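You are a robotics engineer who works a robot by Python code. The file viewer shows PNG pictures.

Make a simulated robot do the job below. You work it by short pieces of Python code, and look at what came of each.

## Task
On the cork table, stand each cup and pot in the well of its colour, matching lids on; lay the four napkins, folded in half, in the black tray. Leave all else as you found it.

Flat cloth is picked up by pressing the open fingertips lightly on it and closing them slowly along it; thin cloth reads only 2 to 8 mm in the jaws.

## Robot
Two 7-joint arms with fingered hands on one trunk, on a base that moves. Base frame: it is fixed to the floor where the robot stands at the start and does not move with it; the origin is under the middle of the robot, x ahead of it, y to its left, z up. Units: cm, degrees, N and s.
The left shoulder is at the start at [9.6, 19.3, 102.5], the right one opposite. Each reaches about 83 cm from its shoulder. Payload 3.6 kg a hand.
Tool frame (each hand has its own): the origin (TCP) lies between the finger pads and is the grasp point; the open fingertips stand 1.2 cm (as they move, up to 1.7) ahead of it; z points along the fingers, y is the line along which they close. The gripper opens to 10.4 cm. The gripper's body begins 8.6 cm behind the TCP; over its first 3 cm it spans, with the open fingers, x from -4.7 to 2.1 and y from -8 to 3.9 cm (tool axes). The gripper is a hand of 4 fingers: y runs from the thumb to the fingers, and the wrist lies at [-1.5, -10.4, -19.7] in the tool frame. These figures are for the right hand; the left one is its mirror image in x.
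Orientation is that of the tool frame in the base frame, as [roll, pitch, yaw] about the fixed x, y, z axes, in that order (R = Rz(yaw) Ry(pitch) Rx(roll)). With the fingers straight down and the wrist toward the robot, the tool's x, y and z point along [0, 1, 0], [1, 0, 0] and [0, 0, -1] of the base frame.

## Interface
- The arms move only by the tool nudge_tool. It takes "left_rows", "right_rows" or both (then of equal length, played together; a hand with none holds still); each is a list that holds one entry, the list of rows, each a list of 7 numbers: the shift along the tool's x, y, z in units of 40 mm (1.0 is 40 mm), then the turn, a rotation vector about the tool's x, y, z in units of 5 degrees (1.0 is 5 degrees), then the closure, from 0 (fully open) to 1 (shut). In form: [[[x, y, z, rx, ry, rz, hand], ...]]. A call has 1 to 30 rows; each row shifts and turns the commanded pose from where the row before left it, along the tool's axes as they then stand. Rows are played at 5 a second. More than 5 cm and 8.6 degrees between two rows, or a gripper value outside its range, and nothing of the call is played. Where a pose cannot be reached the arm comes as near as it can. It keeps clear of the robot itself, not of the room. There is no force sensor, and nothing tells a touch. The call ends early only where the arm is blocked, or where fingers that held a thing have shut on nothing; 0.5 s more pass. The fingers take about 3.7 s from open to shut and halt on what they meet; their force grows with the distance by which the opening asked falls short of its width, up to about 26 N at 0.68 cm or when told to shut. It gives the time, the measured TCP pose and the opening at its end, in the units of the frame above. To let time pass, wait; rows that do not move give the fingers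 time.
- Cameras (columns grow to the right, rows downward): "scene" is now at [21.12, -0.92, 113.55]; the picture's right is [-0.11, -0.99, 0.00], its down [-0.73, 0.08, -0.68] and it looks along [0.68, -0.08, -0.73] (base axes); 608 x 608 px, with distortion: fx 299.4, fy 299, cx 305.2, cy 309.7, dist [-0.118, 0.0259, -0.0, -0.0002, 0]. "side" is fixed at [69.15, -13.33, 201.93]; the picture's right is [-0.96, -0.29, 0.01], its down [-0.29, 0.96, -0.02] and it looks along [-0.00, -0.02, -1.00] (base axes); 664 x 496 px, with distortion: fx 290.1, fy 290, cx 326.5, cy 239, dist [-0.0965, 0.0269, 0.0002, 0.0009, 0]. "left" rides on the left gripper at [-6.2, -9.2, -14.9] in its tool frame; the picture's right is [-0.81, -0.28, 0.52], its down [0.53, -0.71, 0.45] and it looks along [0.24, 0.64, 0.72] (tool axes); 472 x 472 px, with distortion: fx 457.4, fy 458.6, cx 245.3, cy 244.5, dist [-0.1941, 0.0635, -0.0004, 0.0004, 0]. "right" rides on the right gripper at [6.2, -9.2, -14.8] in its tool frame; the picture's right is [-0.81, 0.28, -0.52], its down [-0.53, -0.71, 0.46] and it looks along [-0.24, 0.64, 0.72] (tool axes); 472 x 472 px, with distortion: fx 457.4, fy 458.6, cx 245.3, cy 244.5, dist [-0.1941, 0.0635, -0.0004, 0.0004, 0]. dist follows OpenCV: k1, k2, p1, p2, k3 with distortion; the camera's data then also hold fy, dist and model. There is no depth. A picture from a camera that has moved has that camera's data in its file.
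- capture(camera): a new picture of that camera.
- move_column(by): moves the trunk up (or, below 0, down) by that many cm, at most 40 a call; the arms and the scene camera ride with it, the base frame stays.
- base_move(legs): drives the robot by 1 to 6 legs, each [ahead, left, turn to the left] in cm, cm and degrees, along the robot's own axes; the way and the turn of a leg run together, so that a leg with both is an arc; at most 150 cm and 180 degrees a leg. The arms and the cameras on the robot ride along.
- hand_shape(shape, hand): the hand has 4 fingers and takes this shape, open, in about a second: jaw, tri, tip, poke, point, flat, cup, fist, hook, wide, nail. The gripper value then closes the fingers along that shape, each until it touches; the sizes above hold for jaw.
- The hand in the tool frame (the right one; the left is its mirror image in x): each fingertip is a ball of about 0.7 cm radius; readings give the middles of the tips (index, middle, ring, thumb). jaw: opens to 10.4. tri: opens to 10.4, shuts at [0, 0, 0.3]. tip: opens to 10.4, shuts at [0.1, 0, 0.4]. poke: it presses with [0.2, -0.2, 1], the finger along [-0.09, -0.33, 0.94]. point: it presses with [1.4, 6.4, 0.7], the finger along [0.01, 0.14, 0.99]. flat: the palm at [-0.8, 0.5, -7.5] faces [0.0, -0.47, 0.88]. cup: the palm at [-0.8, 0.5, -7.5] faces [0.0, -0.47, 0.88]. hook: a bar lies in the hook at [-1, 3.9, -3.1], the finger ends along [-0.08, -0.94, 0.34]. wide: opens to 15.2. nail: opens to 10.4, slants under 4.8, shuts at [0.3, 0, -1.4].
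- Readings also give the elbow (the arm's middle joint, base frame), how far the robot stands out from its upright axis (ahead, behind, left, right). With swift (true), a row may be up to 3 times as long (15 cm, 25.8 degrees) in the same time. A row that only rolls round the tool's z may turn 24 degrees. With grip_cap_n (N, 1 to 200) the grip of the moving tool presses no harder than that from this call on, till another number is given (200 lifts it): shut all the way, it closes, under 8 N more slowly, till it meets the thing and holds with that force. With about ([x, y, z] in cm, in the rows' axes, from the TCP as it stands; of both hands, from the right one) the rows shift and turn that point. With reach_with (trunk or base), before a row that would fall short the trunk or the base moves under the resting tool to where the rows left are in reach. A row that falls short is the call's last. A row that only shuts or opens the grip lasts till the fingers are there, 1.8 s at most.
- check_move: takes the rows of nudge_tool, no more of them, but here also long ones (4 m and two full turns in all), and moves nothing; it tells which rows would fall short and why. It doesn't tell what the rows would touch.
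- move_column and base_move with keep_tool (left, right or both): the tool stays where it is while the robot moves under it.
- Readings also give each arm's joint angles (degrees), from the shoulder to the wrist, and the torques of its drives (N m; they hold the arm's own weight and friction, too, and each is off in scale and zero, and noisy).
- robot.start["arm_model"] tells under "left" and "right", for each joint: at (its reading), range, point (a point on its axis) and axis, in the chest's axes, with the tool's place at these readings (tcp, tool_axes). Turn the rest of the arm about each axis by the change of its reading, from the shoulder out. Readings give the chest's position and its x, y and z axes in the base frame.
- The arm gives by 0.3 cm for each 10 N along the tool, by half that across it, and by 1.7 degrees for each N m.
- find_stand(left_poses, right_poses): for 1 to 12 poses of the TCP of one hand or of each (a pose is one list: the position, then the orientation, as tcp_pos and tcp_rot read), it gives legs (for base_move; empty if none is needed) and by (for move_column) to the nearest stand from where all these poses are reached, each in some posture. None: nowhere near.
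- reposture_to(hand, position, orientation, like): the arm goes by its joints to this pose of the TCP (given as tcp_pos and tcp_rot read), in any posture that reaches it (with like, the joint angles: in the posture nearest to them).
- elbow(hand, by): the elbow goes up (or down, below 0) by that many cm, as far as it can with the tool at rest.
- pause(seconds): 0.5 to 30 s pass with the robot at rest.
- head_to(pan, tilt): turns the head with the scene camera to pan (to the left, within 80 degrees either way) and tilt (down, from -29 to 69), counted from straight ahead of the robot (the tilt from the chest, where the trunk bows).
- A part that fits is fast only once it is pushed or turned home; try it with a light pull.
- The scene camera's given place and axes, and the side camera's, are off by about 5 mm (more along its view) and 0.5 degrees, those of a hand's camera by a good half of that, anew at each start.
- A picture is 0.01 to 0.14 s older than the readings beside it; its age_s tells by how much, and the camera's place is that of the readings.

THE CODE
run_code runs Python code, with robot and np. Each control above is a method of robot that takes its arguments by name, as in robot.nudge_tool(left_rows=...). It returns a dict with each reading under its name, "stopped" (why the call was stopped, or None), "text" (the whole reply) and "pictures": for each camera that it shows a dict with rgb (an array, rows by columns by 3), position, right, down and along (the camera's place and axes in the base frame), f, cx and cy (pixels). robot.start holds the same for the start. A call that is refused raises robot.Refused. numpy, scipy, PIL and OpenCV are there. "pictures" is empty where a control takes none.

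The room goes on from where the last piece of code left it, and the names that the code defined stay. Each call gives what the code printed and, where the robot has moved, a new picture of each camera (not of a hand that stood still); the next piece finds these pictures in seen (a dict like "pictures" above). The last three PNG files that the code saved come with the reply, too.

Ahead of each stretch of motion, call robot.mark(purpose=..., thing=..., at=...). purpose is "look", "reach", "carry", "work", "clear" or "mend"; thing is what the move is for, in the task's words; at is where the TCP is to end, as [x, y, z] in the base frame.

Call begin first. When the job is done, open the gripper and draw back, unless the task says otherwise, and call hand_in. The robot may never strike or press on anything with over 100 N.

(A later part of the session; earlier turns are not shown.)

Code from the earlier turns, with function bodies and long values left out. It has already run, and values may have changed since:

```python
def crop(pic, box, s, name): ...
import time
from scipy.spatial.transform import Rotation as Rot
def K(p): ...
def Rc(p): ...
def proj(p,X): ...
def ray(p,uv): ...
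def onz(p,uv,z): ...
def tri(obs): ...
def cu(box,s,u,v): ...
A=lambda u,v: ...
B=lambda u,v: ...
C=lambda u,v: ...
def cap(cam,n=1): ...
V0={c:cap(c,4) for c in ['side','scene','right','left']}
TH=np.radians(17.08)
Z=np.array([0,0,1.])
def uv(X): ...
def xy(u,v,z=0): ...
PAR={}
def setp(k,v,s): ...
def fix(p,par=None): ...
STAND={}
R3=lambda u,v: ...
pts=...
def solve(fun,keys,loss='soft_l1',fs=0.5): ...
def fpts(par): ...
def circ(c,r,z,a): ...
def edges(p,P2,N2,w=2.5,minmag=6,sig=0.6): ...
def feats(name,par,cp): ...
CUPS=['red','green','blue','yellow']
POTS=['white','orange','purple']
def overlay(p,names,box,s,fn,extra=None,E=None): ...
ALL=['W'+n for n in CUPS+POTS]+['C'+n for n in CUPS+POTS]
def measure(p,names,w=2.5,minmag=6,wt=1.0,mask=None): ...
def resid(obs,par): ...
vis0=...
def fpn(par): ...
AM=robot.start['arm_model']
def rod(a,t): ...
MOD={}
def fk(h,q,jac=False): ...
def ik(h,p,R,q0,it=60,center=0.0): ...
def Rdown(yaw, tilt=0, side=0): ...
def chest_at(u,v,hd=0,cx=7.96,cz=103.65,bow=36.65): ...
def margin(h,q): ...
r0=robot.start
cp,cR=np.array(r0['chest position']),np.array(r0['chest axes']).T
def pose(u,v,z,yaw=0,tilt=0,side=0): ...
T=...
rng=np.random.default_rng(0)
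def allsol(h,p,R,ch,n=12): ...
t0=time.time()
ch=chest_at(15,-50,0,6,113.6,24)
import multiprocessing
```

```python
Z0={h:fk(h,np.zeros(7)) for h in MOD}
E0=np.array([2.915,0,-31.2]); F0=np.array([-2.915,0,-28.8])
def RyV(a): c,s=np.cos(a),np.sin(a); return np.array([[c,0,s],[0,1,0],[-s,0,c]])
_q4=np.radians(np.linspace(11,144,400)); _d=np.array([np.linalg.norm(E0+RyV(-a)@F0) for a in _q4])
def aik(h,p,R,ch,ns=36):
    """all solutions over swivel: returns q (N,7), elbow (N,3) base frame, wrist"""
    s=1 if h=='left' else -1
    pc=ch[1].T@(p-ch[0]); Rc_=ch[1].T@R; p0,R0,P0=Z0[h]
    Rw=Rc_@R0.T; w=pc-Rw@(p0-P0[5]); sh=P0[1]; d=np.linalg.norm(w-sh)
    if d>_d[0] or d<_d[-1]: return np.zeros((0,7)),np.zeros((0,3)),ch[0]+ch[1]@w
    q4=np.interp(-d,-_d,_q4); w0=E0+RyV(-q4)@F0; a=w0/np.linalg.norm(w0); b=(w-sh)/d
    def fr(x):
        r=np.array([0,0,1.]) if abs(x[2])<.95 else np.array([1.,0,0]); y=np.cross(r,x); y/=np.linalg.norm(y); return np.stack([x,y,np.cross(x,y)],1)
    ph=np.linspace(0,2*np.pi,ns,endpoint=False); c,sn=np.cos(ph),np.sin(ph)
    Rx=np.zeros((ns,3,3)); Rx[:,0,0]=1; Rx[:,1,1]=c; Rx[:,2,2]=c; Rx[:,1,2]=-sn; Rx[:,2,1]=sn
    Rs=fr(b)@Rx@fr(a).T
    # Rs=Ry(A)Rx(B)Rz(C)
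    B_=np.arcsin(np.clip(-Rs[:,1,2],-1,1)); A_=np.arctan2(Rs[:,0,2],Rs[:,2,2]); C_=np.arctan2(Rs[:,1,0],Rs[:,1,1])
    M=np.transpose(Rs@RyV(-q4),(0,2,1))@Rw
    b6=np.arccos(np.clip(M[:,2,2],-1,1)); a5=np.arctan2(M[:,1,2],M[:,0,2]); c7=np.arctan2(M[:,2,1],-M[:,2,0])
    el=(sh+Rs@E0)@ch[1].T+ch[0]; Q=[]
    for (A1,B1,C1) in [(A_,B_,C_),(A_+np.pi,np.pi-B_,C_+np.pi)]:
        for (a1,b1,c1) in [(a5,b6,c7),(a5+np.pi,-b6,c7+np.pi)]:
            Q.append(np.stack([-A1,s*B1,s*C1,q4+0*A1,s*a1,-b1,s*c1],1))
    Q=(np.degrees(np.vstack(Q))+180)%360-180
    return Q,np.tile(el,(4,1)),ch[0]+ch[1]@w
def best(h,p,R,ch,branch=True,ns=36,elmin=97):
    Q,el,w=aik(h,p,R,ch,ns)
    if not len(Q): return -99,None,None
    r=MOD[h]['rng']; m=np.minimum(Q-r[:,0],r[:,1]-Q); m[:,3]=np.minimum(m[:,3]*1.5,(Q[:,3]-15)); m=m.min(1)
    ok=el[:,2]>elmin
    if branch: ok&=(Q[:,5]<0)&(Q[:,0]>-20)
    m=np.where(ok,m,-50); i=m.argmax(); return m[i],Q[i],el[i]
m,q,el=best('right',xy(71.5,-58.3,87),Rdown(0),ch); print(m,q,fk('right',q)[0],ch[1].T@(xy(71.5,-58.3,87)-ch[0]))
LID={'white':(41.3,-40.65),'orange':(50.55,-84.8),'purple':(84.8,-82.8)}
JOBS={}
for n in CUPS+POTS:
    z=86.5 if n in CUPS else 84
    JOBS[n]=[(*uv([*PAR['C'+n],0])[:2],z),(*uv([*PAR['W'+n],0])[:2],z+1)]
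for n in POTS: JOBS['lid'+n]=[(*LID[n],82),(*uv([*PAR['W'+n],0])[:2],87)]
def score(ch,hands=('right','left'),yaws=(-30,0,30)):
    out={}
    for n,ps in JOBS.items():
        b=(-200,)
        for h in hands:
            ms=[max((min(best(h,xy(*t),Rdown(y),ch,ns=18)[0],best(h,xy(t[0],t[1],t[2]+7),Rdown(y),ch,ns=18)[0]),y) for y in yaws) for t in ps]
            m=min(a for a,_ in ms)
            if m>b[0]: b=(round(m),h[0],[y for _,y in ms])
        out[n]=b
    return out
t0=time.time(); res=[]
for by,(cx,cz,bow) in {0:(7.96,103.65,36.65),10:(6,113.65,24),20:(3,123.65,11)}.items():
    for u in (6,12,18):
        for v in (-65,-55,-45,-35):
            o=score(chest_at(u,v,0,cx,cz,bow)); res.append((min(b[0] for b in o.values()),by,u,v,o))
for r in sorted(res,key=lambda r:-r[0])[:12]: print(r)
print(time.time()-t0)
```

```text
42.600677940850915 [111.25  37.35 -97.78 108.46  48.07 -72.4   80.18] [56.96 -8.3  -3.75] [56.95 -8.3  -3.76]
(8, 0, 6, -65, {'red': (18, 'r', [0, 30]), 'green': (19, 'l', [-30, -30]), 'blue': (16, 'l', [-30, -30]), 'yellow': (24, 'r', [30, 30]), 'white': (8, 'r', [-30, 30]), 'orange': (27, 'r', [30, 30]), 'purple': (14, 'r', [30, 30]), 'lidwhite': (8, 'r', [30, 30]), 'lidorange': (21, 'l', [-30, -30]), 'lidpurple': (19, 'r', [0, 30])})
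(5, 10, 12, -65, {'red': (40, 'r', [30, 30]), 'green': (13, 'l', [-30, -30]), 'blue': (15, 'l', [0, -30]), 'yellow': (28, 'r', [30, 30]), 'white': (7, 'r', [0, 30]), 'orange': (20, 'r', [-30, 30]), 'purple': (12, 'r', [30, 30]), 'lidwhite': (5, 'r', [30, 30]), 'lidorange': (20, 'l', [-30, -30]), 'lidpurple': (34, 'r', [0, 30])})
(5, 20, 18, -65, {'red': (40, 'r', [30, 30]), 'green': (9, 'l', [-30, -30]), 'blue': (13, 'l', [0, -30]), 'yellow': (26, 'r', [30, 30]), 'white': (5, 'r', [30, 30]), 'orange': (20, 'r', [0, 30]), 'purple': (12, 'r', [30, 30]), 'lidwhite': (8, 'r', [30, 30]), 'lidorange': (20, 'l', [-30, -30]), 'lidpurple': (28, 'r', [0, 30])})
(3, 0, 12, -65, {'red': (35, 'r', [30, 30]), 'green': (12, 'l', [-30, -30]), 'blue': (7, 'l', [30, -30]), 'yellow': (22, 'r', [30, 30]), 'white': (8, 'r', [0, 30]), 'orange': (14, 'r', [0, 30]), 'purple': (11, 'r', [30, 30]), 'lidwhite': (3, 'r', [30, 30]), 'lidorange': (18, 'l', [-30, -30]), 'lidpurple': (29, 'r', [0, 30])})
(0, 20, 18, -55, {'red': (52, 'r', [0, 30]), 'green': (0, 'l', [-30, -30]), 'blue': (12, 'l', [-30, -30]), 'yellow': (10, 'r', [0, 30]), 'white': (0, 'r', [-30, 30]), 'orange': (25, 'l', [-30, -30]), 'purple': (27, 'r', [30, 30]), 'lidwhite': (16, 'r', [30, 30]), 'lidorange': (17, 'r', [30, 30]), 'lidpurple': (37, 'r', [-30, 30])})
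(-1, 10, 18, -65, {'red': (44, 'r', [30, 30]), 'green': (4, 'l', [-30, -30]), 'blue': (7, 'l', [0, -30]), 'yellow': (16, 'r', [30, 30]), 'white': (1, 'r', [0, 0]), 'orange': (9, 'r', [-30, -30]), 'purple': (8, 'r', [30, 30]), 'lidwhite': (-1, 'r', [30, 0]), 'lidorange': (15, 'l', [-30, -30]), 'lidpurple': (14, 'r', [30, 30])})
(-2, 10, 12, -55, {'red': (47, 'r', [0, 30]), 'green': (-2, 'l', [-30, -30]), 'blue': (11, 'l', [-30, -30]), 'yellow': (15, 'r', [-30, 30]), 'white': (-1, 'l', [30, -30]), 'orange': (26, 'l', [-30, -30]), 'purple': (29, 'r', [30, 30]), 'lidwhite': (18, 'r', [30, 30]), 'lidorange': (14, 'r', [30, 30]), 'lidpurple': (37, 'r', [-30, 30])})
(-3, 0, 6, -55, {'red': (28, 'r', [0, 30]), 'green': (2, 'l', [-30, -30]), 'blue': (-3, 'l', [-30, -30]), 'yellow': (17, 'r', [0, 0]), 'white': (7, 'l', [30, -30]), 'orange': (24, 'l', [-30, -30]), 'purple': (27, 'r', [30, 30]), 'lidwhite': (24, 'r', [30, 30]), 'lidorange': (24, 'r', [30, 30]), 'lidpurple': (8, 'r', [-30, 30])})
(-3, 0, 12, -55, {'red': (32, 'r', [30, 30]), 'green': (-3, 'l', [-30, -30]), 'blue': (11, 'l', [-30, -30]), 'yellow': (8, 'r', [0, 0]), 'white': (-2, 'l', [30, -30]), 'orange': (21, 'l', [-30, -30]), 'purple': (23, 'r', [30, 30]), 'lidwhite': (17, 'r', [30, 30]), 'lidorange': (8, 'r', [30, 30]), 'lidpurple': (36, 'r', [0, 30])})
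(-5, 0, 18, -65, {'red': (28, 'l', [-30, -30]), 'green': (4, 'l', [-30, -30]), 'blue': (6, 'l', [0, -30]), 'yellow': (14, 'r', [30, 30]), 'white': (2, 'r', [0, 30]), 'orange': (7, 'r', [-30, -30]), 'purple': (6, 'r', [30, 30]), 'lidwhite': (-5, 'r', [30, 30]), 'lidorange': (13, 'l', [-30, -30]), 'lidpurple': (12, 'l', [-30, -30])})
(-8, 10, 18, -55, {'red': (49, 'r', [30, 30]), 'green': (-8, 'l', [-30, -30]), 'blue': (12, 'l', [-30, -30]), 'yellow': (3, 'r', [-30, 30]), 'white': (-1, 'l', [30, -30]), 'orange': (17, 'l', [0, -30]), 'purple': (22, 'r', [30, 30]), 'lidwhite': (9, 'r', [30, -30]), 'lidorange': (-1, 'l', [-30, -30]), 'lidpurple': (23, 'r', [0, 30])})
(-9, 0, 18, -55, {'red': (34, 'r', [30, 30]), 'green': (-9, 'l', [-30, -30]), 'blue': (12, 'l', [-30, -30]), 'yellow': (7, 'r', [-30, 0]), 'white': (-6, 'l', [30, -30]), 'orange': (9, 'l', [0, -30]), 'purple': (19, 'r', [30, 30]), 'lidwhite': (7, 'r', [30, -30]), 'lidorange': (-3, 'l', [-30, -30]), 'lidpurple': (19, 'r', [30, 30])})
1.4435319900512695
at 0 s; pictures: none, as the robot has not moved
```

```python
t0=time.time(); res=[]
for by,(cx,cz,bow) in {0:(7.96,103.65,36.65),10:(6,113.65,24),20:(3,123.65,11)}.items():
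    for u in (-4,0,4,8,12,16):
        for v in (-75,-70,-65,-60,-55,-45,-35):
          for hd in (-15,0,15):
            o=score(chest_at(u,v,hd,cx,cz,bow),yaws=(-60,-30,0,30,60)); res.append((min(b[0] for b in o.values()),min(b[0] for k,b in o.items() if k not in('red','lidpurple')),by,u,v,hd,o))
for r in sorted(res,key=lambda r:-r[0])[:8]: print(r)
print()
for r in sorted(res,key=lambda r:-r[1])[:8]: print(r)
print(time.time()-t0)
```

```text
(19, 19, 10, 8, -75, 15, {'red': (40, 'r', [0, 60]), 'green': (23, 'l', [-60, -30]), 'blue': (19, 'l', [-60, -30]), 'yellow': (41, 'r', [60, 30]), 'white': (19, 'r', [30, 60]), 'orange': (38, 'l', [-60, -30]), 'purple': (24, 'l', [-60, -60]), 'lidwhite': (39, 'l', [-60, -30]), 'lidorange': (27, 'l', [-60, -30]), 'lidpurple': (42, 'r', [0, 60])})
(19, 19, 20, 12, -75, 15, {'red': (32, 'r', [0, 60]), 'green': (24, 'l', [-60, -30]), 'blue': (19, 'l', [-60, -30]), 'yellow': (39, 'r', [60, 60]), 'white': (24, 'r', [60, 60]), 'orange': (38, 'l', [-60, -30]), 'purple': (24, 'l', [-60, -60]), 'lidwhite': (47, 'l', [-60, -30]), 'lidorange': (29, 'l', [-60, -30]), 'lidpurple': (32, 'r', [0, 60])})
(16, 16, 0, 8, -75, 15, {'red': (38, 'r', [30, 60]), 'green': (21, 'l', [-60, -30]), 'blue': (20, 'l', [-60, -30]), 'yellow': (32, 'r', [60, 30]), 'white': (16, 'r', [30, 60]), 'orange': (37, 'l', [-60, -60]), 'purple': (25, 'l', [-60, -60]), 'lidwhite': (33, 'l', [-60, -30]), 'lidorange': (27, 'l', [-60, -60]), 'lidpurple': (41, 'r', [30, 60])})
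(14, 14, 20, 16, -75, 15, {'red': (45, 'r', [30, 60]), 'green': (14, 'l', [-60, -30]), 'blue': (15, 'l', [30, -30]), 'yellow': (37, 'r', [60, 60]), 'white': (19, 'r', [60, 60]), 'orange': (37, 'l', [-60, -60]), 'purple': (28, 'l', [-60, -60]), 'lidwhite': (38, 'l', [-60, -60]), 'lidorange': (31, 'l', [-60, -60]), 'lidpurple': (32, 'r', [0, 60])})
(13, 13, 10, 8, -65, 0, {'red': (25, 'r', [0, 30]), 'green': (27, 'l', [-60, -30]), 'blue': (22, 'l', [0, -30]), 'yellow': (41, 'r', [60, 30]), 'white': (13, 'r', [0, 60]), 'orange': (35, 'r', [60, 60]), 'purple': (29, 'l', [-60, -60]), 'lidwhite': (17, 'r', [60, 60]), 'lidorange': (28, 'r', [60, 60]), 'lidpurple': (14, 'r', [0, 60])})
(13, 13, 10, 12, -75, 15, {'red': (48, 'r', [30, 60]), 'green': (13, 'l', [-60, -30]), 'blue': (16, 'l', [30, -30]), 'yellow': (38, 'r', [60, 60]), 'white': (16, 'r', [30, 60]), 'orange': (33, 'l', [-60, -60]), 'purple': (28, 'l', [-60, -60]), 'lidwhite': (29, 'l', [-60, -60]), 'lidorange': (29, 'l', [-60, -60]), 'lidpurple': (32, 'r', [30, 60])})
(12, 12, 10, 4, -75, 15, {'red': (12, 'r', [0, 30]), 'green': (24, 'l', [-60, -30]), 'blue': (12, 'r', [-30, 60]), 'yellow': (42, 'r', [60, 30]), 'white': (25, 'r', [30, 60]), 'orange': (44, 'r', [60, 60]), 'purple': (21, 'r', [60, 60]), 'lidwhite': (46, 'l', [-60, -30]), 'lidorange': (25, 'l', [-60, -30]), 'lidpurple': (17, 'r', [0, 60])})
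(12, 12, 20, 16, -60, 0, {'red': (44, 'r', [0, 60]), 'green': (17, 'l', [-60, -60]), 'blue': (21, 'l', [-60, -60]), 'yellow': (22, 'r', [60, 30]), 'white': (12, 'l', [60, -60]), 'orange': (28, 'l', [-60, -60]), 'purple': (29, 'r', [60, 60]), 'lidwhite': (26, 'r', [60, 60]), 'lidorange': (30, 'r', [60, 60]), 'lidpurple': (29, 'r', [0, 60])})

(-99, 28, 10, 0, -70, 0, {'red': (-99, 'r', [60, 60]), 'green': (36, 'l', [-60, -30]), 'blue': (32, 'r', [60, 0]), 'yellow': (31, 'r', [60, 0]), 'white': (36, 'r', [60, 30]), 'orange': (46, 'r', [60, 30]), 'purple': (28, 'l', [-60, -30]), 'lidwhite': (39, 'l', [-60, -60]), 'lidorange': (50, 'r', [60, 30]), 'lidpurple': (-99, 'r', [60, 60])})
(-99, 27, 0, -4, -60, 0, {'red': (-99, 'r', [60, 0]), 'green': (30, 'r', [60, 0]), 'blue': (34, 'r', [60, 0]), 'yellow': (32, 'r', [60, 0]), 'white': (27, 'r', [60, 60]), 'orange': (41, 'r', [60, 30]), 'purple': (27, 'r', [60, 30]), 'lidwhite': (30, 'l', [-60, -30]), 'lidorange': (38, 'r', [30, 30]), 'lidpurple': (-99, 'r', [60, 30])})
(-99, 27, 0, 0, -70, 0, {'red': (-99, 'r', [60, 30]), 'green': (34, 'l', [-60, -30]), 'blue': (27, 'r', [60, 30]), 'yellow': (31, 'r', [60, 30]), 'white': (34, 'r', [60, 60]), 'orange': (42, 'r', [60, 60]), 'purple': (30, 'l', [-30, -30]), 'lidwhite': (33, 'l', [-60, -60]), 'lidorange': (37, 'r', [60, 60]), 'lidpurple': (-99, 'r', [60, 30])})
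(-99, 26, 20, 4, -70, 0, {'red': (-99, 'r', [60, 60]), 'green': (31, 'l', [-60, 0]), 'blue': (34, 'r', [60, 0]), 'yellow': (30, 'r', [60, 0]), 'white': (34, 'r', [60, 30]), 'orange': (44, 'r', [60, 30]), 'purple': (26, 'l', [-60, -30]), 'lidwhite': (45, 'l', [-60, -30]), 'lidorange': (49, 'r', [60, 30]), 'lidpurple': (-99, 'r', [60, 30])})
(-99, 25, 0, -4, -55, 0, {'red': (-99, 'r', [60, 0]), 'green': (34, 'r', [60, 0]), 'blue': (35, 'r', [60, 0]), 'yellow': (28, 'r', [60, -30]), 'white': (25, 'l', [-60, -30]), 'orange': (37, 'r', [60, 30]), 'purple': (34, 'r', [60, 30]), 'lidwhite': (35, 'r', [60, 30]), 'lidorange': (36, 'r', [30, 30]), 'lidpurple': (-99, 'r', [60, 30])})
(-99, 25, 10, -4, -60, 0, {'red': (-99, 'r', [60, 60]), 'green': (25, 'r', [60, 0]), 'blue': (31, 'r', [60, 0]), 'yellow': (27, 'r', [60, 0]), 'white': (32, 'r', [60, 30]), 'orange': (53, 'r', [60, 30]), 'purple': (25, 'r', [60, 30]), 'lidwhite': (36, 'l', [-60, -30]), 'lidorange': (54, 'r', [60, 30]), 'lidpurple': (-99, 'r', [60, 30])})
(-99, 25, 20, -4, -60, 15, {'red': (-99, 'r', [60, 0]), 'green': (26, 'r', [60, 0]), 'blue': (31, 'r', [60, 0]), 'yellow': (25, 'r', [60, -30]), 'white': (32, 'r', [60, 30]), 'orange': (58, 'r', [60, 30]), 'purple': (41, 'r', [60, 0]), 'lidwhite': (43, 'r', [60, 30]), 'lidorange': (60, 'r', [60, 30]), 'lidpurple': (-99, 'r', [60, 0])})
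(-99, 25, 20, 8, -70, 0, {'red': (-99, 'r', [60, 30]), 'green': (30, 'l', [-60, -30]), 'blue': (25, 'l', [-60, -30]), 'yellow': (31, 'r', [60, 30]), 'white': (33, 'r', [60, 60]), 'orange': (47, 'r', [60, 30]), 'purple': (31, 'l', [-60, -60]), 'lidwhite': (35, 'l', [-60, -60]), 'lidorange': (43, 'r', [60, 60]), 'lidpurple': (-99, 'r', [60, 60])})
24.526017427444458
at 0 s; pictures: none, as the robot has not moved
```

```python
ST=dict(robot.start)
LOG=[]
def upd(r):
    for k,v in r.items():
        if k not in('pictures','text'): ST[k]=v
    LOG.append({k:v for k,v in r.items() if k!='pictures'})
    return r
def tcp(h): return np.array(ST[h+'_tcp_pos'],float),Rot.from_euler('xyz',ST[h+'_tcp_rot'],degrees=True).as_matrix()
def chest():
    R=np.array(ST['chest axes']).T; u_,_,v_=np.linalg.svd(R); return np.array(ST['chest position'],float),u_@v_
def leg_to(u,v,hd=0):
    x,y,h=ST['robot x, y, heading']; th=TH+np.radians(hd)-np.radians(h)
    d=rod([0,0,1],-np.radians(h))@(xy(u,v)-[x,y,0])
    Vm=np.eye(2) if abs(th)<1e-6 else np.array([[np.sin(th),-(1-np.cos(th))],[1-np.cos(th),np.sin(th)]])/th
    a=np.linalg.solve(Vm,d[:2]); return [float(a[0]),float(a[1]),float(np.degrees(th))]
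def rep(hs=('left','right')):
    print('t',ST['t'],'stopped',ST['stopped'],'base',uv([*ST['robot x, y, heading'][:2],0])[:2],round(ST['robot x, y, heading'][2]-np.degrees(TH),1),'chest',ST['chest position'])
    for h in hs:
        p,R=tcp(h); y=uv(R[:,1]); print(h,uv(p),'yaw %.1f'%np.degrees(np.arctan2(y[1],y[0])),'zaxis',np.round(uv(R[:,2]),3).tolist(),'w',ST[h+'_gripper_width'],'q',ST[h+'_joint angles'])
L=leg_to(-4,-58); print(L)
robot.mark(purpose='reach',thing='purple pot',at=[float(x) for x in xy(50,-41.35,84)])
r=upd(robot.base_move(legs=[L])); print(r['text']); rep()
```

```text
[4.746387659936879, -58.22944461511725, 17.28]
t: 5.6
left_tcp_pos: [60.22, -44.15, 97.24]
left_tcp_rot: [179.9, 0.0, 106.9]
left_gripper_width: 10.37
left_shape: jaw
left_fingertips: [[-0.54, 5.85, 0.27], [1.12, 5.83, 0.45], [2.82, 5.98, 0.04], [-0.02, -5.84, 0.22]]
left_joint angles: [147.2, 20.3, -83.2, 113.2, 76.1, -96.9, 91.1]
left_joint torques: [14.71, 0.89, 7.12, -3.96, -0.69, 0.0, -0.1]
left_elbow: [41.3, -18.4, 113.4]
right_tcp_pos: [61.16, -90.09, 102.58]
right_tcp_rot: [-180.0, 0.0, 106.9]
right_gripper_width: 10.37
right_shape: jaw
right_fingertips: [[0.5, 5.81, 0.24], [-1.13, 5.91, 0.36], [-2.79, 5.82, -0.03], [-0.02, -5.85, 0.18]]
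right_joint angles: [72.5, 141.4, -37.2, 111.1, -39.6, 49.6, 163.5]
right_joint torques: [1.11, 8.74, 5.0, -2.62, 0.32, -0.63, 0.06]
right_elbow: [22.7, -94.6, 122.7]
trunk travel left (down, up): [-25.2, 28.4]
robot x, y, heading: [12.9, -55.47, 16.8]
stands out: [56.0, 29.0, 33.0, 54.0]
chest position: [20.7, -53.21, 103.65]
chest axes: [[0.7676, 0.233, -0.5971], [-0.2907, 0.9568, -0.0003], [0.5712, 0.1738, 0.8022]]
head pan, tilt: [-6.4, 47.1]
t 5.6 stopped None base [ -3.96 -56.81] -0.3 chest [20.7, -53.21, 103.65]
left [ 44.6  -59.89  97.24] yaw -0.2 zaxis [0.002, -0.0, -1.0] w 10.37 q [147.2, 20.3, -83.2, 113.2, 76.1, -96.9, 91.1]
right [  32.   -104.08  102.58] yaw -0.2 zaxis [-0.0, 0.0, -1.0] w 10.37 q [72.5, 141.4, -37.2, 111.1, -39.6, 49.6, 163.5]
at 6 s; pictures: scene, right, left, side
```

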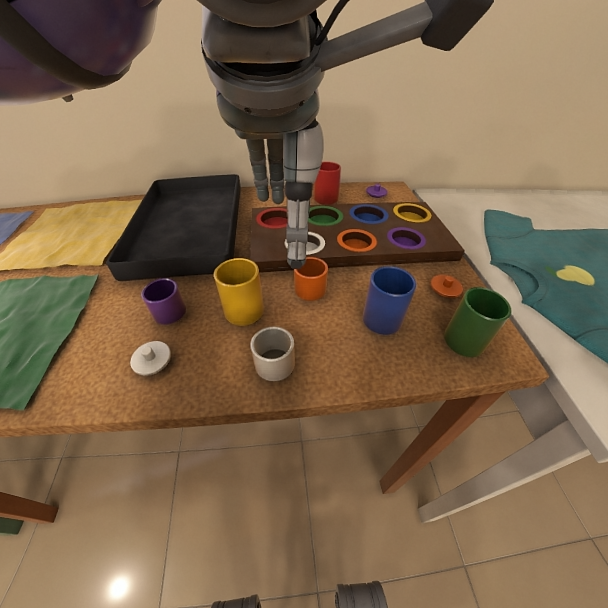

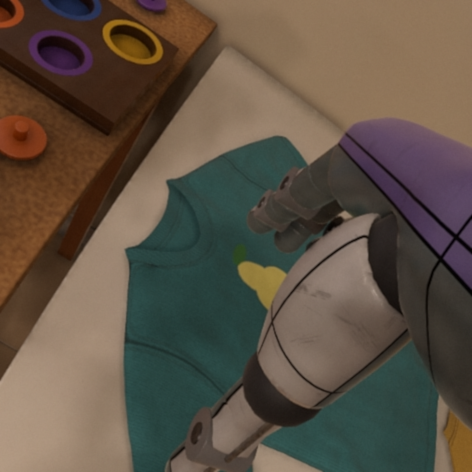

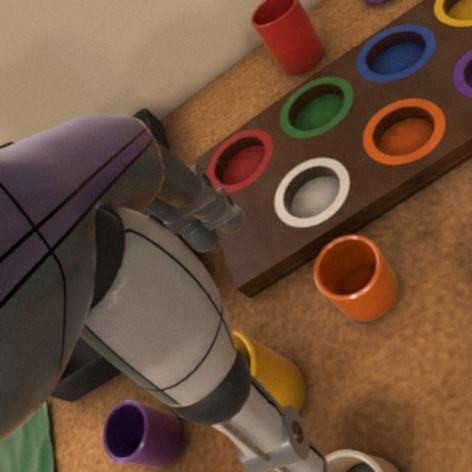

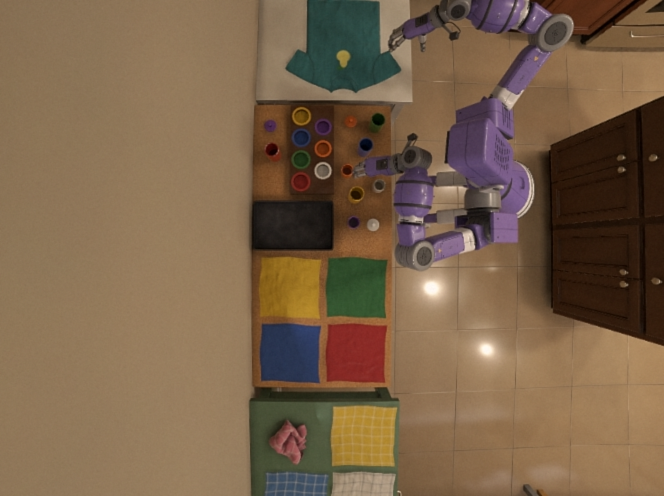

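```python
CUR='stA'; STAND[CUR]=list(ST['robot x, y, heading']); setp(CUR,[0,0,0],[.5,.5,.4])
def snap(cams,n=3):
    out={}
    for c in cams:
        p=cap(c,n)
        if c!='side': p['stand']=CUR
        p['tcp']={h:tcp(h) for h in ('left','right')}
        out[c]=p
    return out
V1=snap(['scene','left','right'],4)
vis1={'scene':[n for n in ALL if n not in('Wred','Wwhite','Cred','Corange')],'left':['Wgreen','Wblue','Worange','Wwhite','Wred','Corange','Cpurple','Cred'],'right':['Wyellow','Wpurple','Wblue']}
overlay(V1['scene'],vis1['scene'],(120,150,530,400),3,'a.png'); overlay(V1['left'],vis1['left'],(0,0,472,472),2,'b.png'); overlay(V1['right'],vis1['right'],(0,0,240,200),4,'c.png')
```

```text
at 6 s; pictures: a.png, b.png, c.png
```

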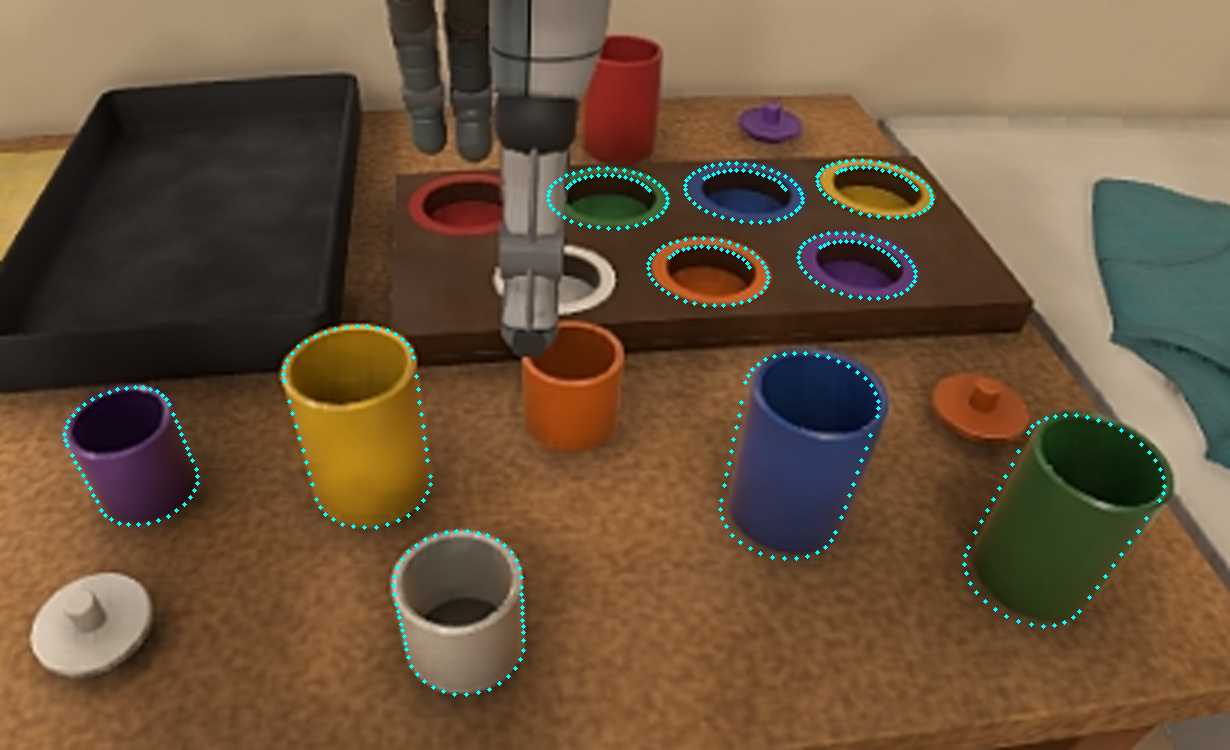

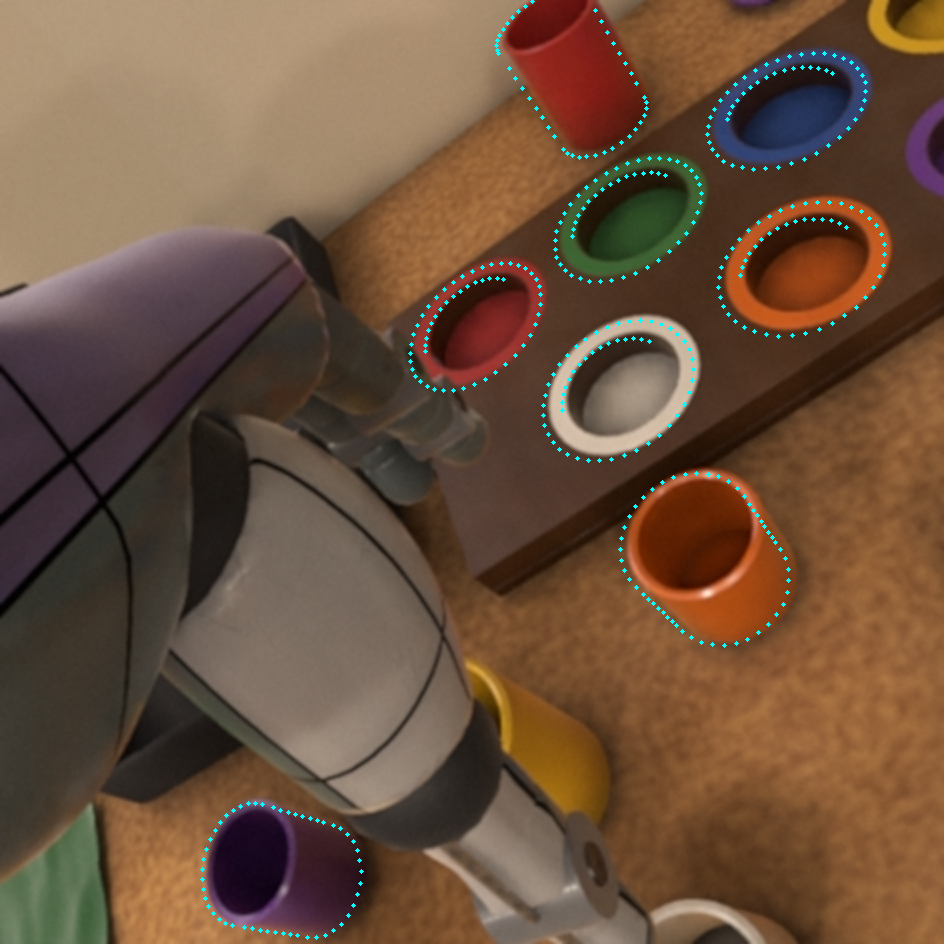

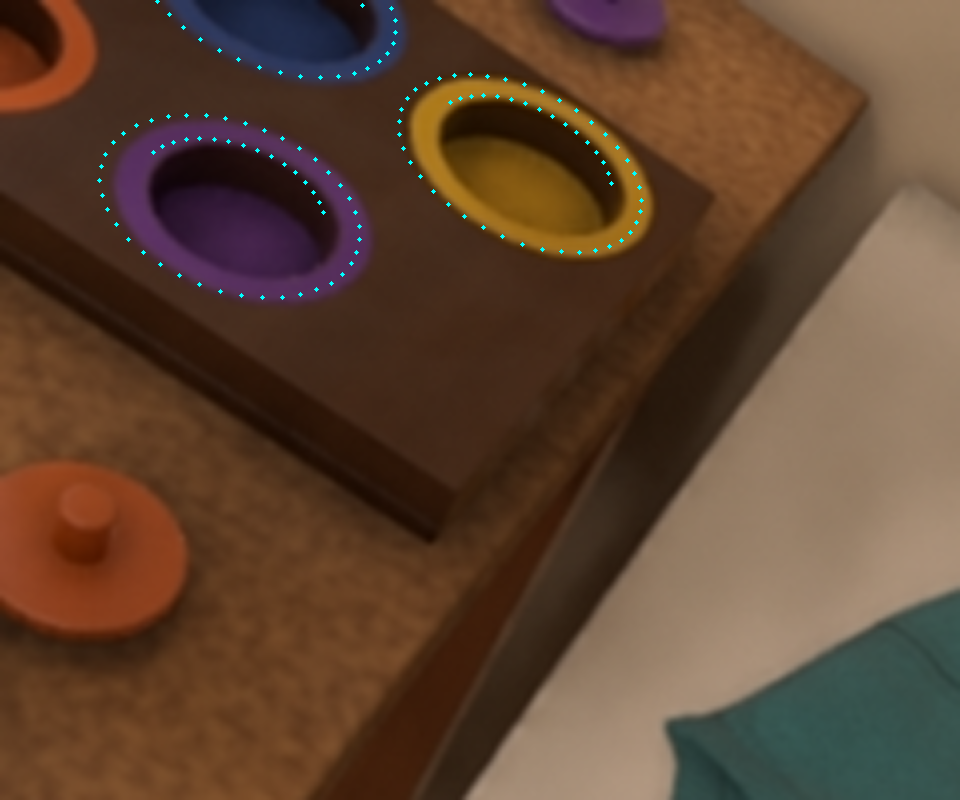

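```python
for n in CUPS+POTS:
    setp('s_'+n,PAR['sC' if n in CUPS else 'sP'],[.2,.3]); setp('ws_'+n,PAR['wsC' if n in CUPS else 'wsP'],[.2,.2])
def feats(name,par,cp):
    out=[]; col=name[1:].split('#')[0]
    def TT(a): return np.stack([-np.sin(a),np.cos(a),0*a],1)
    if name[0]=='W':
        a=np.linspace(0,2*np.pi,40,endpoint=False); sz='ws_'+col
        out.append((lambda q,a=a:circ(q[name],q[sz][0],q['board'][0],a),TT(a)))
        d=np.arctan2(*(par[name][:2]-cp[:2])[::-1]); steep=(cp[2]-82)>80
        if not steep:
            a2=d+np.linspace(-1.2,1.2,16)
            out.append((lambda q,a=a2:circ(q[name],q[sz][1],q['board'][0],a),TT(a2)))
    elif name[0]=='C':
        sz='s_'+col
        c=par[name]; r=par[sz][0]; d=np.arctan2(*(c[:2]-cp[:2])[::-1]); D=np.linalg.norm(c[:2]-cp[:2]); h=np.arccos(min(r/D,1))
        def place(q,X):  # params: x,y[,zb[,tiltx,tilty]]
            c=q[name]; zb=q['table'][0] if len(c)<3 else c[2]
            if len(c)>3: X=X@Rot.from_rotvec(np.radians([c[3],c[4],0])).as_matrix().T
            return X+[c[0],c[1],zb]
        a=d+np.linspace(-(np.pi-h),np.pi-h,20)
        out.append((lambda q,a=a:place(q,circ((0,0),q[sz][0]-.03,q[sz][1]-.03,a)),TT(a)))
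        a=d+np.pi+np.linspace(-h,h,16)
        out.append((lambda q,a=a:place(q,circ((0,0),q[sz][0]-q['bev'][0],q['bev'][0],a)),TT(a)))
        for sgn in (-1,1):
            aa=d+np.pi+sgn*h; t=np.linspace(.15,.85,10)
            out.append((lambda q,aa=aa,t=t:place(q,np.stack([q[sz][0]*np.cos(aa)+0*t,q[sz][0]*np.sin(aa)+0*t,t*q[sz][1]],1)),np.tile(Z,(10,1))))
    return out
setp('bev',[.1],[.05])
VIEWS=[(V0[c],vis0[c]) for c in vis0]+[(V1[c],vis1[c]) for c in vis1]
def refit(views,keys,ws=(3,1.5,1.5),extra=None):
    global obsA
    for w in ws:
        obsA=sum([measure(v[0],v[1],w=w,mask=v[2] if len(v)>2 else None) for v in views],[])
        sd=solve(lambda par:np.r_[resid(obsA,par),[] if extra is None else extra(par)],keys,loss='cauchy',fs=.5)
    r=resid(obsA,PAR); print('res',np.std(r).round(2),np.median(np.abs(r)).round(2)); return sd
keysA=['cam_'+c for c in V0]+['stA']+ALL+['board','table','bev']+['s_'+n for n in CUPS+POTS]+['ws_'+n for n in CUPS+POTS]+['p_'+k for k in pts if k[0]=='n']
t0=time.time()
sd=refit(VIEWS,keysA,ws=(4,2,1.5),extra=fpn)
for k in keysA[:36]: print(k,PAR[k],sd[k], uv([*PAR[k],0])[:2] if k[0] in 'WC' else '')
print(time.time()-t0)
overlay(V1['scene'],vis1['scene'],(120,150,530,400),3,'a.png'); overlay(V1['left'],vis1['left'],(0,0,472,472),2,'b.png')
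```

```text
res 0.4 0.15
cam_side [ 0.1   0.1  -0.2  -0.47  0.24 -0.3 ] [0.31 0.3  0.41 0.15 0.17 0.15] 
cam_scene [ 0.32 -0.22  1.39  0.19  0.08 -0.43] [0.17 0.16 0.22 0.08 0.1  0.1 ] 
cam_right [ 0.07  0.1  -0.11 -0.21  0.1   0.12] [0.16 0.16 0.22 0.1  0.09 0.11] 
cam_left [-0.18  0.12  0.02 -0.17  0.06  0.03] [0.15 0.15 0.22 0.12 0.12 0.11] 
stA [-0.09  0.13  0.06] [0.13 0.22 0.08] 
Wred [ 85.61 -34.8 ] [0.31 0.19] [ 71.61 -58.41]
Wgreen [ 88.34 -43.76] [0.33 0.21] [ 71.59 -67.77]
Wblue [ 91.07 -52.68] [0.34 0.24] [ 71.58 -77.1 ]
Wyellow [ 93.83 -61.63] [0.35 0.27] [ 71.59 -86.47]
Wwhite [ 78.23 -41.99] [0.29 0.2 ] [ 62.44 -63.12]
Worange [ 80.96 -50.93] [0.3  0.22] [ 62.43 -72.46]
Wpurple [ 83.7  -59.87] [0.31 0.25] [ 62.43 -81.81]
Cred [ 99.84 -42.81] [0.38 0.22] [ 82.86 -70.24]
Cgreen [ 62.77 -67.48] [0.26 0.26] [ 40.18 -82.94]
Cblue [ 64.43 -55.95] [0.25 0.22] [ 45.15 -72.41]
Cyellow [ 62.32 -35.97] [0.24 0.17] [ 49.   -52.69]
Cwhite [ 54.27 -42.76] [0.22 0.18] [ 39.31 -56.82]
Corange [ 68.73 -44.69] [0.26 0.19] [ 52.57 -62.9 ]
Cpurple [ 59.82 -24.98] [0.23 0.16] [ 49.85 -41.45]
board [82.66] [0.26] 
table [80.44] [0.27] 
bev [0.05] [0.02] 
s_red [2.75 7.64] [0.03 0.07] 
s_green [2.79 7.71] [0.03 0.09] 
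s_blue [2.75 7.5 ] [0.03 0.08] 
s_yellow [2.88 7.63] [0.02 0.07] 
s_white [2.48 4.6 ] [0.02 0.07] 
s_orange [2.5  4.61] [0.02 0.07] 
s_purple [2.35 4.43] [0.02 0.06] 
ws_red [3.95 2.98] [0.03 0.04] 
ws_green [3.95 2.99] [0.02 0.04] 
ws_blue [3.96 2.97] [0.02 0.04] 
ws_yellow [3.96 3.02] [0.03 0.05] 
ws_white [3.58 2.64] [0.02 0.03] 
ws_orange [3.56 2.63] [0.02 0.03] 
ws_purple [3.55 2.6 ] [0.02 0.04] 
59.961081981658936
at 6 s; pictures: a.png, b.png
```

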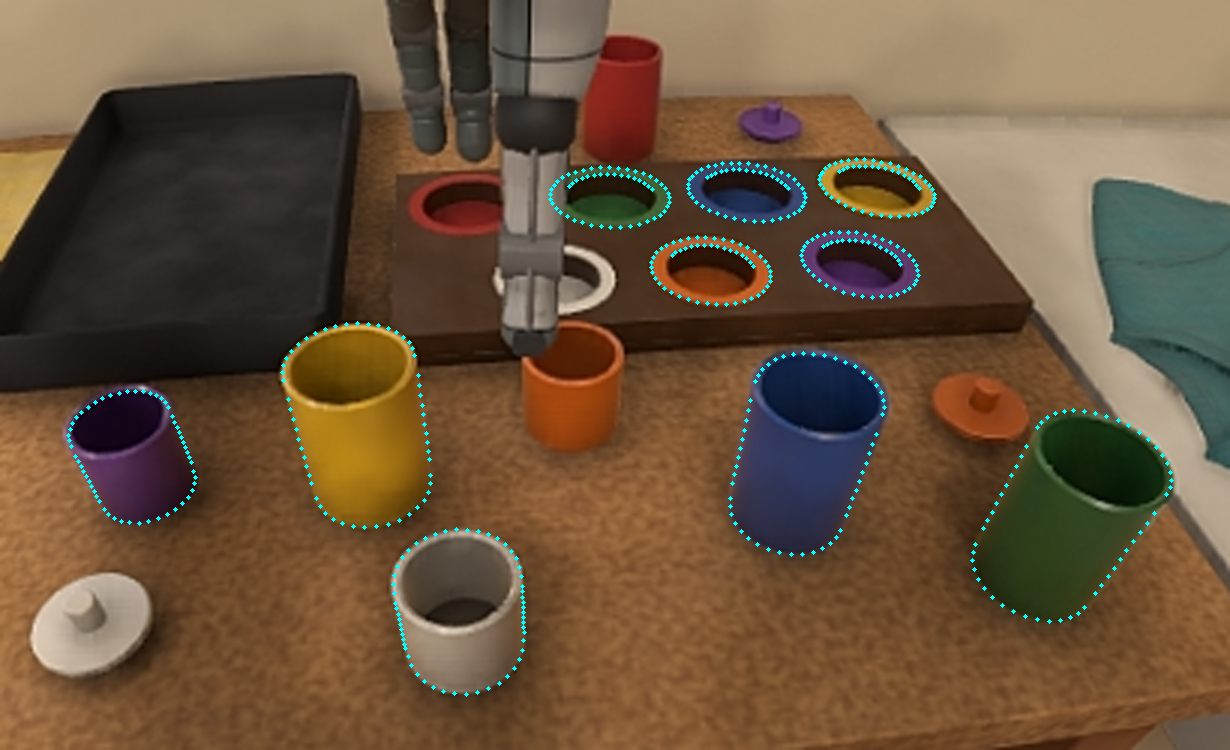

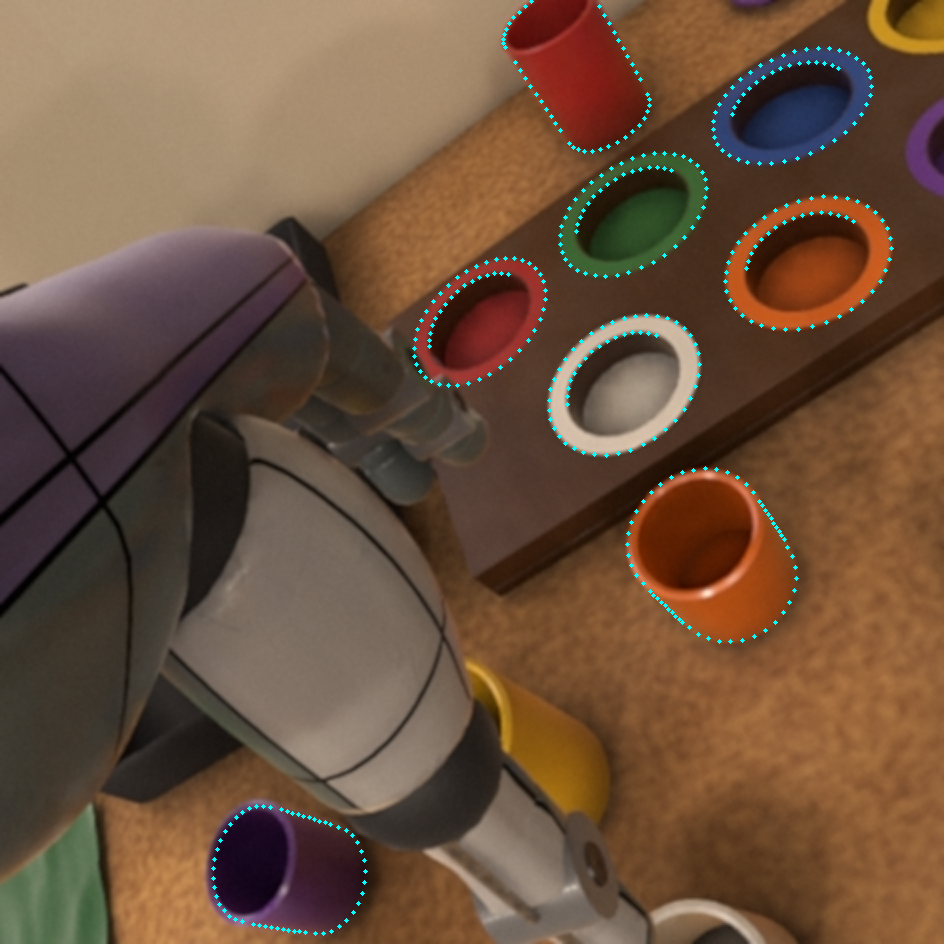

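```python
from scipy.spatial.transform import Slerp
def w2t(X):
    b=PAR[CUR]; c0=np.array([*STAND[CUR][:2],0]); return rod([0,0,1],-np.radians(b[2]))@(np.asarray(X,float)-c0-[b[0],b[1],0])+c0
def t2w(X):
    b=PAR[CUR]; c0=np.array([*STAND[CUR][:2],0]); return rod([0,0,1],np.radians(b[2]))@(np.asarray(X,float)-c0)+c0+[b[0],b[1],0]
CMD={h:[*tcp(h),0.0] for h in MOD}
def G(w): return float(np.clip(1-w/10.4,0,1))
def plan(starts,wps,acc=1.6,vend=0.0):
    """starts {h:(p,R,g)}; wps: list of dict(left=(p,R,g), right=(p,R,g), v=cm/row, b=blend cm). returns {h:[(p,R,g)]}"""
    hs=list(starts); K_=[starts]
    for w in wps:
        K_.append({h:tuple(K_[-1][h][i] if (h not in w or w[h][i] is None) else w[h][i] for i in range(3)) for h in hs})
    n=len(wps); L=[]
    for i in range(n):
        L.append(max(1e-3,max(max(np.linalg.norm(K_[i+1][h][0]-K_[i][h][0]),np.degrees(Rot.from_matrix(K_[i][h][1].T@K_[i+1][h][1]).magnitude())*.58) for h in hs)))
    S_=np.r_[0,np.cumsum(L)]
    bl=[0]+[min(wps[i].get('b',0),L[i]/2,L[i+1]/2) for i in range(n-1)]+[0]
    def prog(s):  # progress of each segment, with parabolic blends
        f=np.zeros(n)
        for i in range(n):
            a,b=bl[i],bl[i+1]; x=s-S_[i]
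            if x<=-a: d=0
            elif x<a: d=(x+a)**2/(4*a)
            elif x<=L[i]-b: d=x
            elif x<L[i]+b: d=L[i]-(L[i]+b-x)**2/(4*b)
            else: d=L[i]
            f[i]=d/L[i]
        return f
    ss=np.linspace(0,S_[-1],800); ds=ss[1]; seg=np.clip(np.searchsorted(S_,ss)-1,0,n-1)
    v=np.array([wps[i].get('v',4.) for i in seg],float); v[0]=min(v[0],.6); v[-1]=min(v[-1],max(vend,.35))
    for i in range(1,len(v)): v[i]=min(v[i],np.sqrt(v[i-1]**2+2*acc*ds))
    for i in range(len(v)-2,-1,-1): v[i]=min(v[i],np.sqrt(v[i+1]**2+2*acc*ds))
    T_=np.r_[0,np.cumsum(ds/((v[1:]+v[:-1])/2))]; N=max(1,int(np.ceil(T_[-1]-.15))); out={h:[] for h in hs}
    for k in range(1,N+1):
        f=prog(np.interp(k*T_[-1]/N,T_,ss))
        for h in hs:
            p=K_[0][h][0].copy(); R=K_[0][h][1].copy(); g=K_[0][h][2]
            for i in range(n):
                p=p+f[i]*(K_[i+1][h][0]-K_[i][h][0]); g+=f[i]*(K_[i+1][h][2]-K_[i][h][2])
                R=R@Rot.from_rotvec(f[i]*Rot.from_matrix(K_[i][h][1].T@K_[i+1][h][1]).as_rotvec()).as_matrix()
            out[h].append((p,R,float(np.clip(g,0,1))))
    return out
def torows(st,seq):
    p,R,g=st; rows=[]
    for p1,R1,g1 in seq:
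        rows.append([*map(float,R.T@(p1-p)/4),*map(float,np.degrees(Rot.from_matrix(R.T@R1).as_rotvec())/5),float(g1)]); p,R=p1,R1
    return rows
def play(seqs,check=False,quiet=False,**kw):
    N=len(next(iter(seqs.values())))
    if check:
        r=robot.check_move(**{h+'_rows':[torows(CMD[h],s)] for h,s in seqs.items()}); print(N,'rows;',r['text']); return r
    for a in range(0,N,30):
        r=upd(robot.nudge_tool(**{h+'_rows':[torows(CMD[h],s[a:a+30])] for h,s in seqs.items()},**kw))
        for h,s in seqs.items():
            CMD[h]=list(s[a:a+30][-1]); p,R=tcp(h)
            if not quiet: print(h,'rows',len(s[a:a+30]),'err',np.round(uv(p-CMD[h][0]),2),np.degrees(Rot.from_matrix(R@CMD[h][1].T).as_rotvec()).round(1))
        if r['stopped']: print('STOPPED',r['text']); break
    return r
def go(wps,check=False,acc=1.6,**kw):
    hs=[h for h in MOD if any(h in w for w in wps)]
    return play(plan({h:tuple(CMD[h]) for h in hs},wps,acc),check,**kw)
def mark(p,t,at): robot.mark(purpose=p,thing=t,at=[round(float(x),1) for x in at])
def P3(k,z): return w2t([PAR[k][0],PAR[k][1],z])
ch=chest()
parkL=[dict(left=(xy(44,-24,100),Rdown(-10),0),v=4.5)]
go(parkL,check=True)
for n in POTS+CUPS[1:]:
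    for k,z in (('C'+n,84 if n in POTS else 86.5),('W'+n,85 if n in POTS else 87)):
        print(k,[ (y,round(min(best('right',P3(k,z),Rdown(y),ch)[0],best('right',P3(k,z+8),Rdown(y),ch)[0]))) for y in (-45,-30,-15,0,15,30,45,60,75,90)])
```

```text
11 rows; every row is in reach
left fingertips at the last pose, as now bent (base frame): [[54.9, -9.9, 99.7], [54.8, -8.2, 99.6], [54.7, -6.5, 100.0], [43.2, -10.8, 99.8]]
Cwhite [(-45, 10), (-30, 11), (-15, 16), (0, 16), (15, 13), (30, 13), (45, 17), (60, 23), (75, 31), (90, 40)]
Wwhite [(-45, 22), (-30, 25), (-15, 30), (0, 35), (15, 39), (30, 40), (45, 42), (60, 40), (75, 37), (90, 18)]
Corange [(-45, 13), (-30, 18), (-15, 24), (0, 29), (15, 35), (30, 40), (45, 40), (60, 43), (75, 42), (90, 36)]
Worange [(-45, 20), (-30, 24), (-15, 28), (0, 33), (15, 39), (30, 41), (45, 42), (60, 39), (75, 34), (90, 14)]
Cpurple [(-45, 3), (-30, 9), (-15, 15), (0, 20), (15, 25), (30, 29), (45, 31), (60, 32), (75, 31), (90, 29)]
Wpurple [(-45, 24), (-30, 29), (-15, 34), (0, 38), (15, 39), (30, 42), (45, 40), (60, 34), (75, 22), (90, -99)]
Cgreen [(-45, 7), (-30, 3), (-15, 2), (0, 5), (15, 10), (30, 18), (45, 26), (60, 36), (75, 32), (90, 27)]
Wgreen [(-45, -99), (-30, 22), (-15, 31), (0, 33), (15, 30), (30, 20), (45, -99), (60, -99), (75, -99), (90, -99)]
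Cblue [(-45, 6), (-30, 10), (-15, 16), (0, 17), (15, 19), (30, 24), (45, 31), (60, 37), (75, 37), (90, 34)]
Wblue [(-45, 20), (-30, 31), (-15, 35), (0, 35), (15, 29), (30, 16), (45, -99), (60, -99), (75, -99), (90, -99)]
Cyellow [(-45, 13), (-30, 14), (-15, 17), (0, 23), (15, 28), (30, 34), (45, 39), (60, 38), (75, 40), (90, 38)]
Wyellow [(-45, 21), (-30, 29), (-15, 31), (0, 27), (15, 16), (30, -99), (45, -99), (60, -99), (75, -99), (90, -99)]
at 6 s; pictures: scene, side
```

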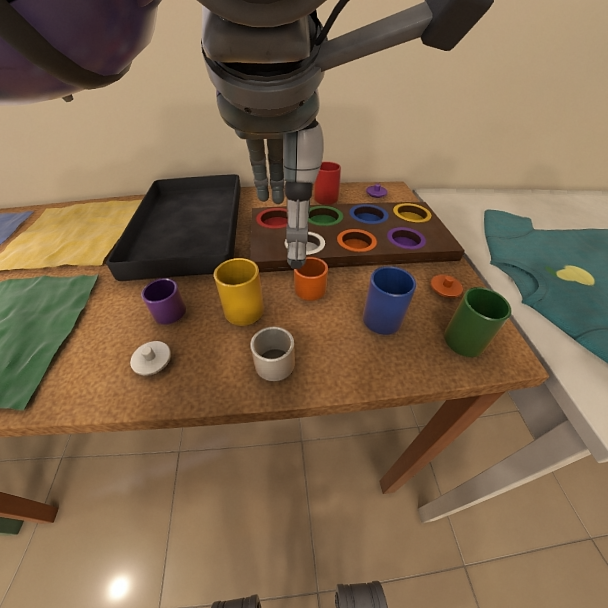

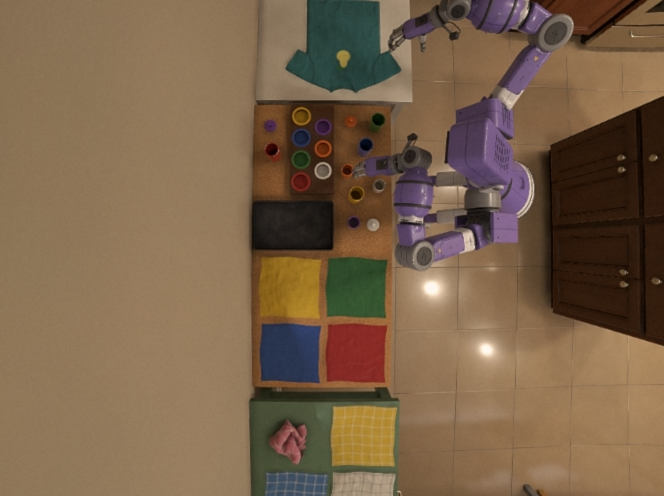

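```python
pt=P3('Corange',96); Rt=Rdown(35)
Q,el,w=aik('right',pt,Rt,ch,36); r_=MOD['right']['rng']; m=np.minimum(Q-r_[:,0],r_[:,1]-Q).min(1)
for q,e,mm in zip(Q,el,m):
    if mm>20: print(q.round(),uv(e).round(),round(mm))
m,qt,el=best('right',pt,Rt,ch); print(qt,uv(el))
q0=np.array(ST['right_joint angles'])
for a in np.linspace(0,1,11):
    p,R,P=fk('right',q0+a*(qt-q0)); print(uv(ch[0]+ch[1]@p).round(),uv(ch[1]@R[:,2]).round(2),'wrist',uv(ch[0]+ch[1]@P[5]).round(),'el',uv(ch[0]+ch[1]@P[3]).round())
```

```text
[144.  41. -88. 103.  87. -68.  31.] [ 30. -94. 110.] 26
[134.  40. -75. 103.  82. -76.  30.] [ 31. -94. 106.] 36
[125.  37. -63. 103.  76. -84.  29.] [ 32. -93. 103.] 31
[117.  33. -52. 103.  70. -91.  26.] [ 33. -91. 100.] 24
[ 144.   41.  -88.  103.  -93.   68. -149.] [ 30. -94. 110.] 23
[ 134.   40.  -75.  103.  -98.   76. -150.] [ 31. -94. 106.] 22
[ 125.   37.  -63.  103. -104.   84. -151.] [ 32. -93. 103.] 21
[133.84  39.68 -74.85 103.37  81.78 -75.6   30.31] [ 31.16 -94.04 106.45]
[  32. -104.  103.] [-0. -0. -1.] wrist [  22. -106.  122.] el [ -6. -97. 123.]
[  38. -102.  104.] [ 0.31  0.18 -0.93] wrist [  23. -108.  118.] el [  -6. -101.  118.]
[  44. -100.  106.] [ 0.57  0.31 -0.77] wrist [  25. -108.  115.] el [  -4. -104.  114.]
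[  49. -100.  108.] [ 0.73  0.36 -0.58] wrist [  28. -108.  112.] el [  -1. -106.  109.]
[ 54. -99. 109.] [ 0.81  0.35 -0.47] wrist [  32. -106.  109.] el [   3. -107.  106.]
[ 58. -97. 108.] [ 0.83  0.33 -0.46] wrist [  36. -102.  108.] el [   8. -107.  103.]
[ 62. -93. 106.] [ 0.77  0.34 -0.54] wrist [ 40. -97. 108.] el [  13. -107.  102.]
[ 64. -86. 103.] [ 0.63  0.36 -0.69] wrist [ 43. -91. 109.] el [  19. -105.  101.]
[ 63. -77. 100.] [ 0.43  0.34 -0.84] wrist [ 45. -85. 111.] el [  24. -102.  102.]
[ 59. -69.  97.] [ 0.19  0.23 -0.95] wrist [ 46. -78. 113.] el [ 28. -98. 104.]
[ 53. -63.  96.] [ 0.  0. -1.] wrist [ 45. -70. 116.] el [ 31. -94. 106.]
at 6 s; pictures: none, as the robot has not moved
```

```python
mark('clear','left hand out of the way',parkL[0]['left'][0]); go(parkL)
mark('reach','orange pot',P3('Corange',84.2))
upd(robot.hand_shape(shape='tri',hand='right')); print(ST['right_fingertips'])
def eul(R): return [float(a) for a in Rot.from_matrix(R).as_euler('xyz',degrees=True)]
r=upd(robot.reposture_to(hand='right',position=[float(a) for a in pt],orientation=eul(Rt),like=[float(a) for a in qt]))
CMD['right']=[pt,Rt,0.]; rep(); print(uv(pt),ST['right_fingertips'])
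```

```text
left rows 11 err [-0.05 -0.01 -0.02] [-0.1 -0.   0.1]
[[0.91, 5.77, 0.35], [-0.89, 5.92, 0.36], [-2.51, -0.74, -5.09], [-0.02, -5.85, 0.18]]
t 13.2 stopped None base [ -3.95 -56.82] -0.3 chest [20.68, -53.26, 103.72]
left [ 43.95 -24.04 100.02] yaw -9.8 zaxis [-0.0, 0.0, -1.0] w 10.37 q [141.0, 81.5, -71.2, 115.3, 90.6, -85.3, 25.4]
right [ 52.57 -63.1   96.06] yaw 34.8 zaxis [-0.001, 0.001, -1.0] w 10.21 q [131.5, 39.1, -71.8, 103.4, 80.3, -77.6, 30.3]
[ 52.62 -63.12  96.  ] [[0.91, 5.77, 0.35], [-0.89, 5.92, 0.36], [-2.52, -0.63, -5.5], [-0.01, -5.97, 0.24]]
at 13 s; pictures: scene, right, left, side
```

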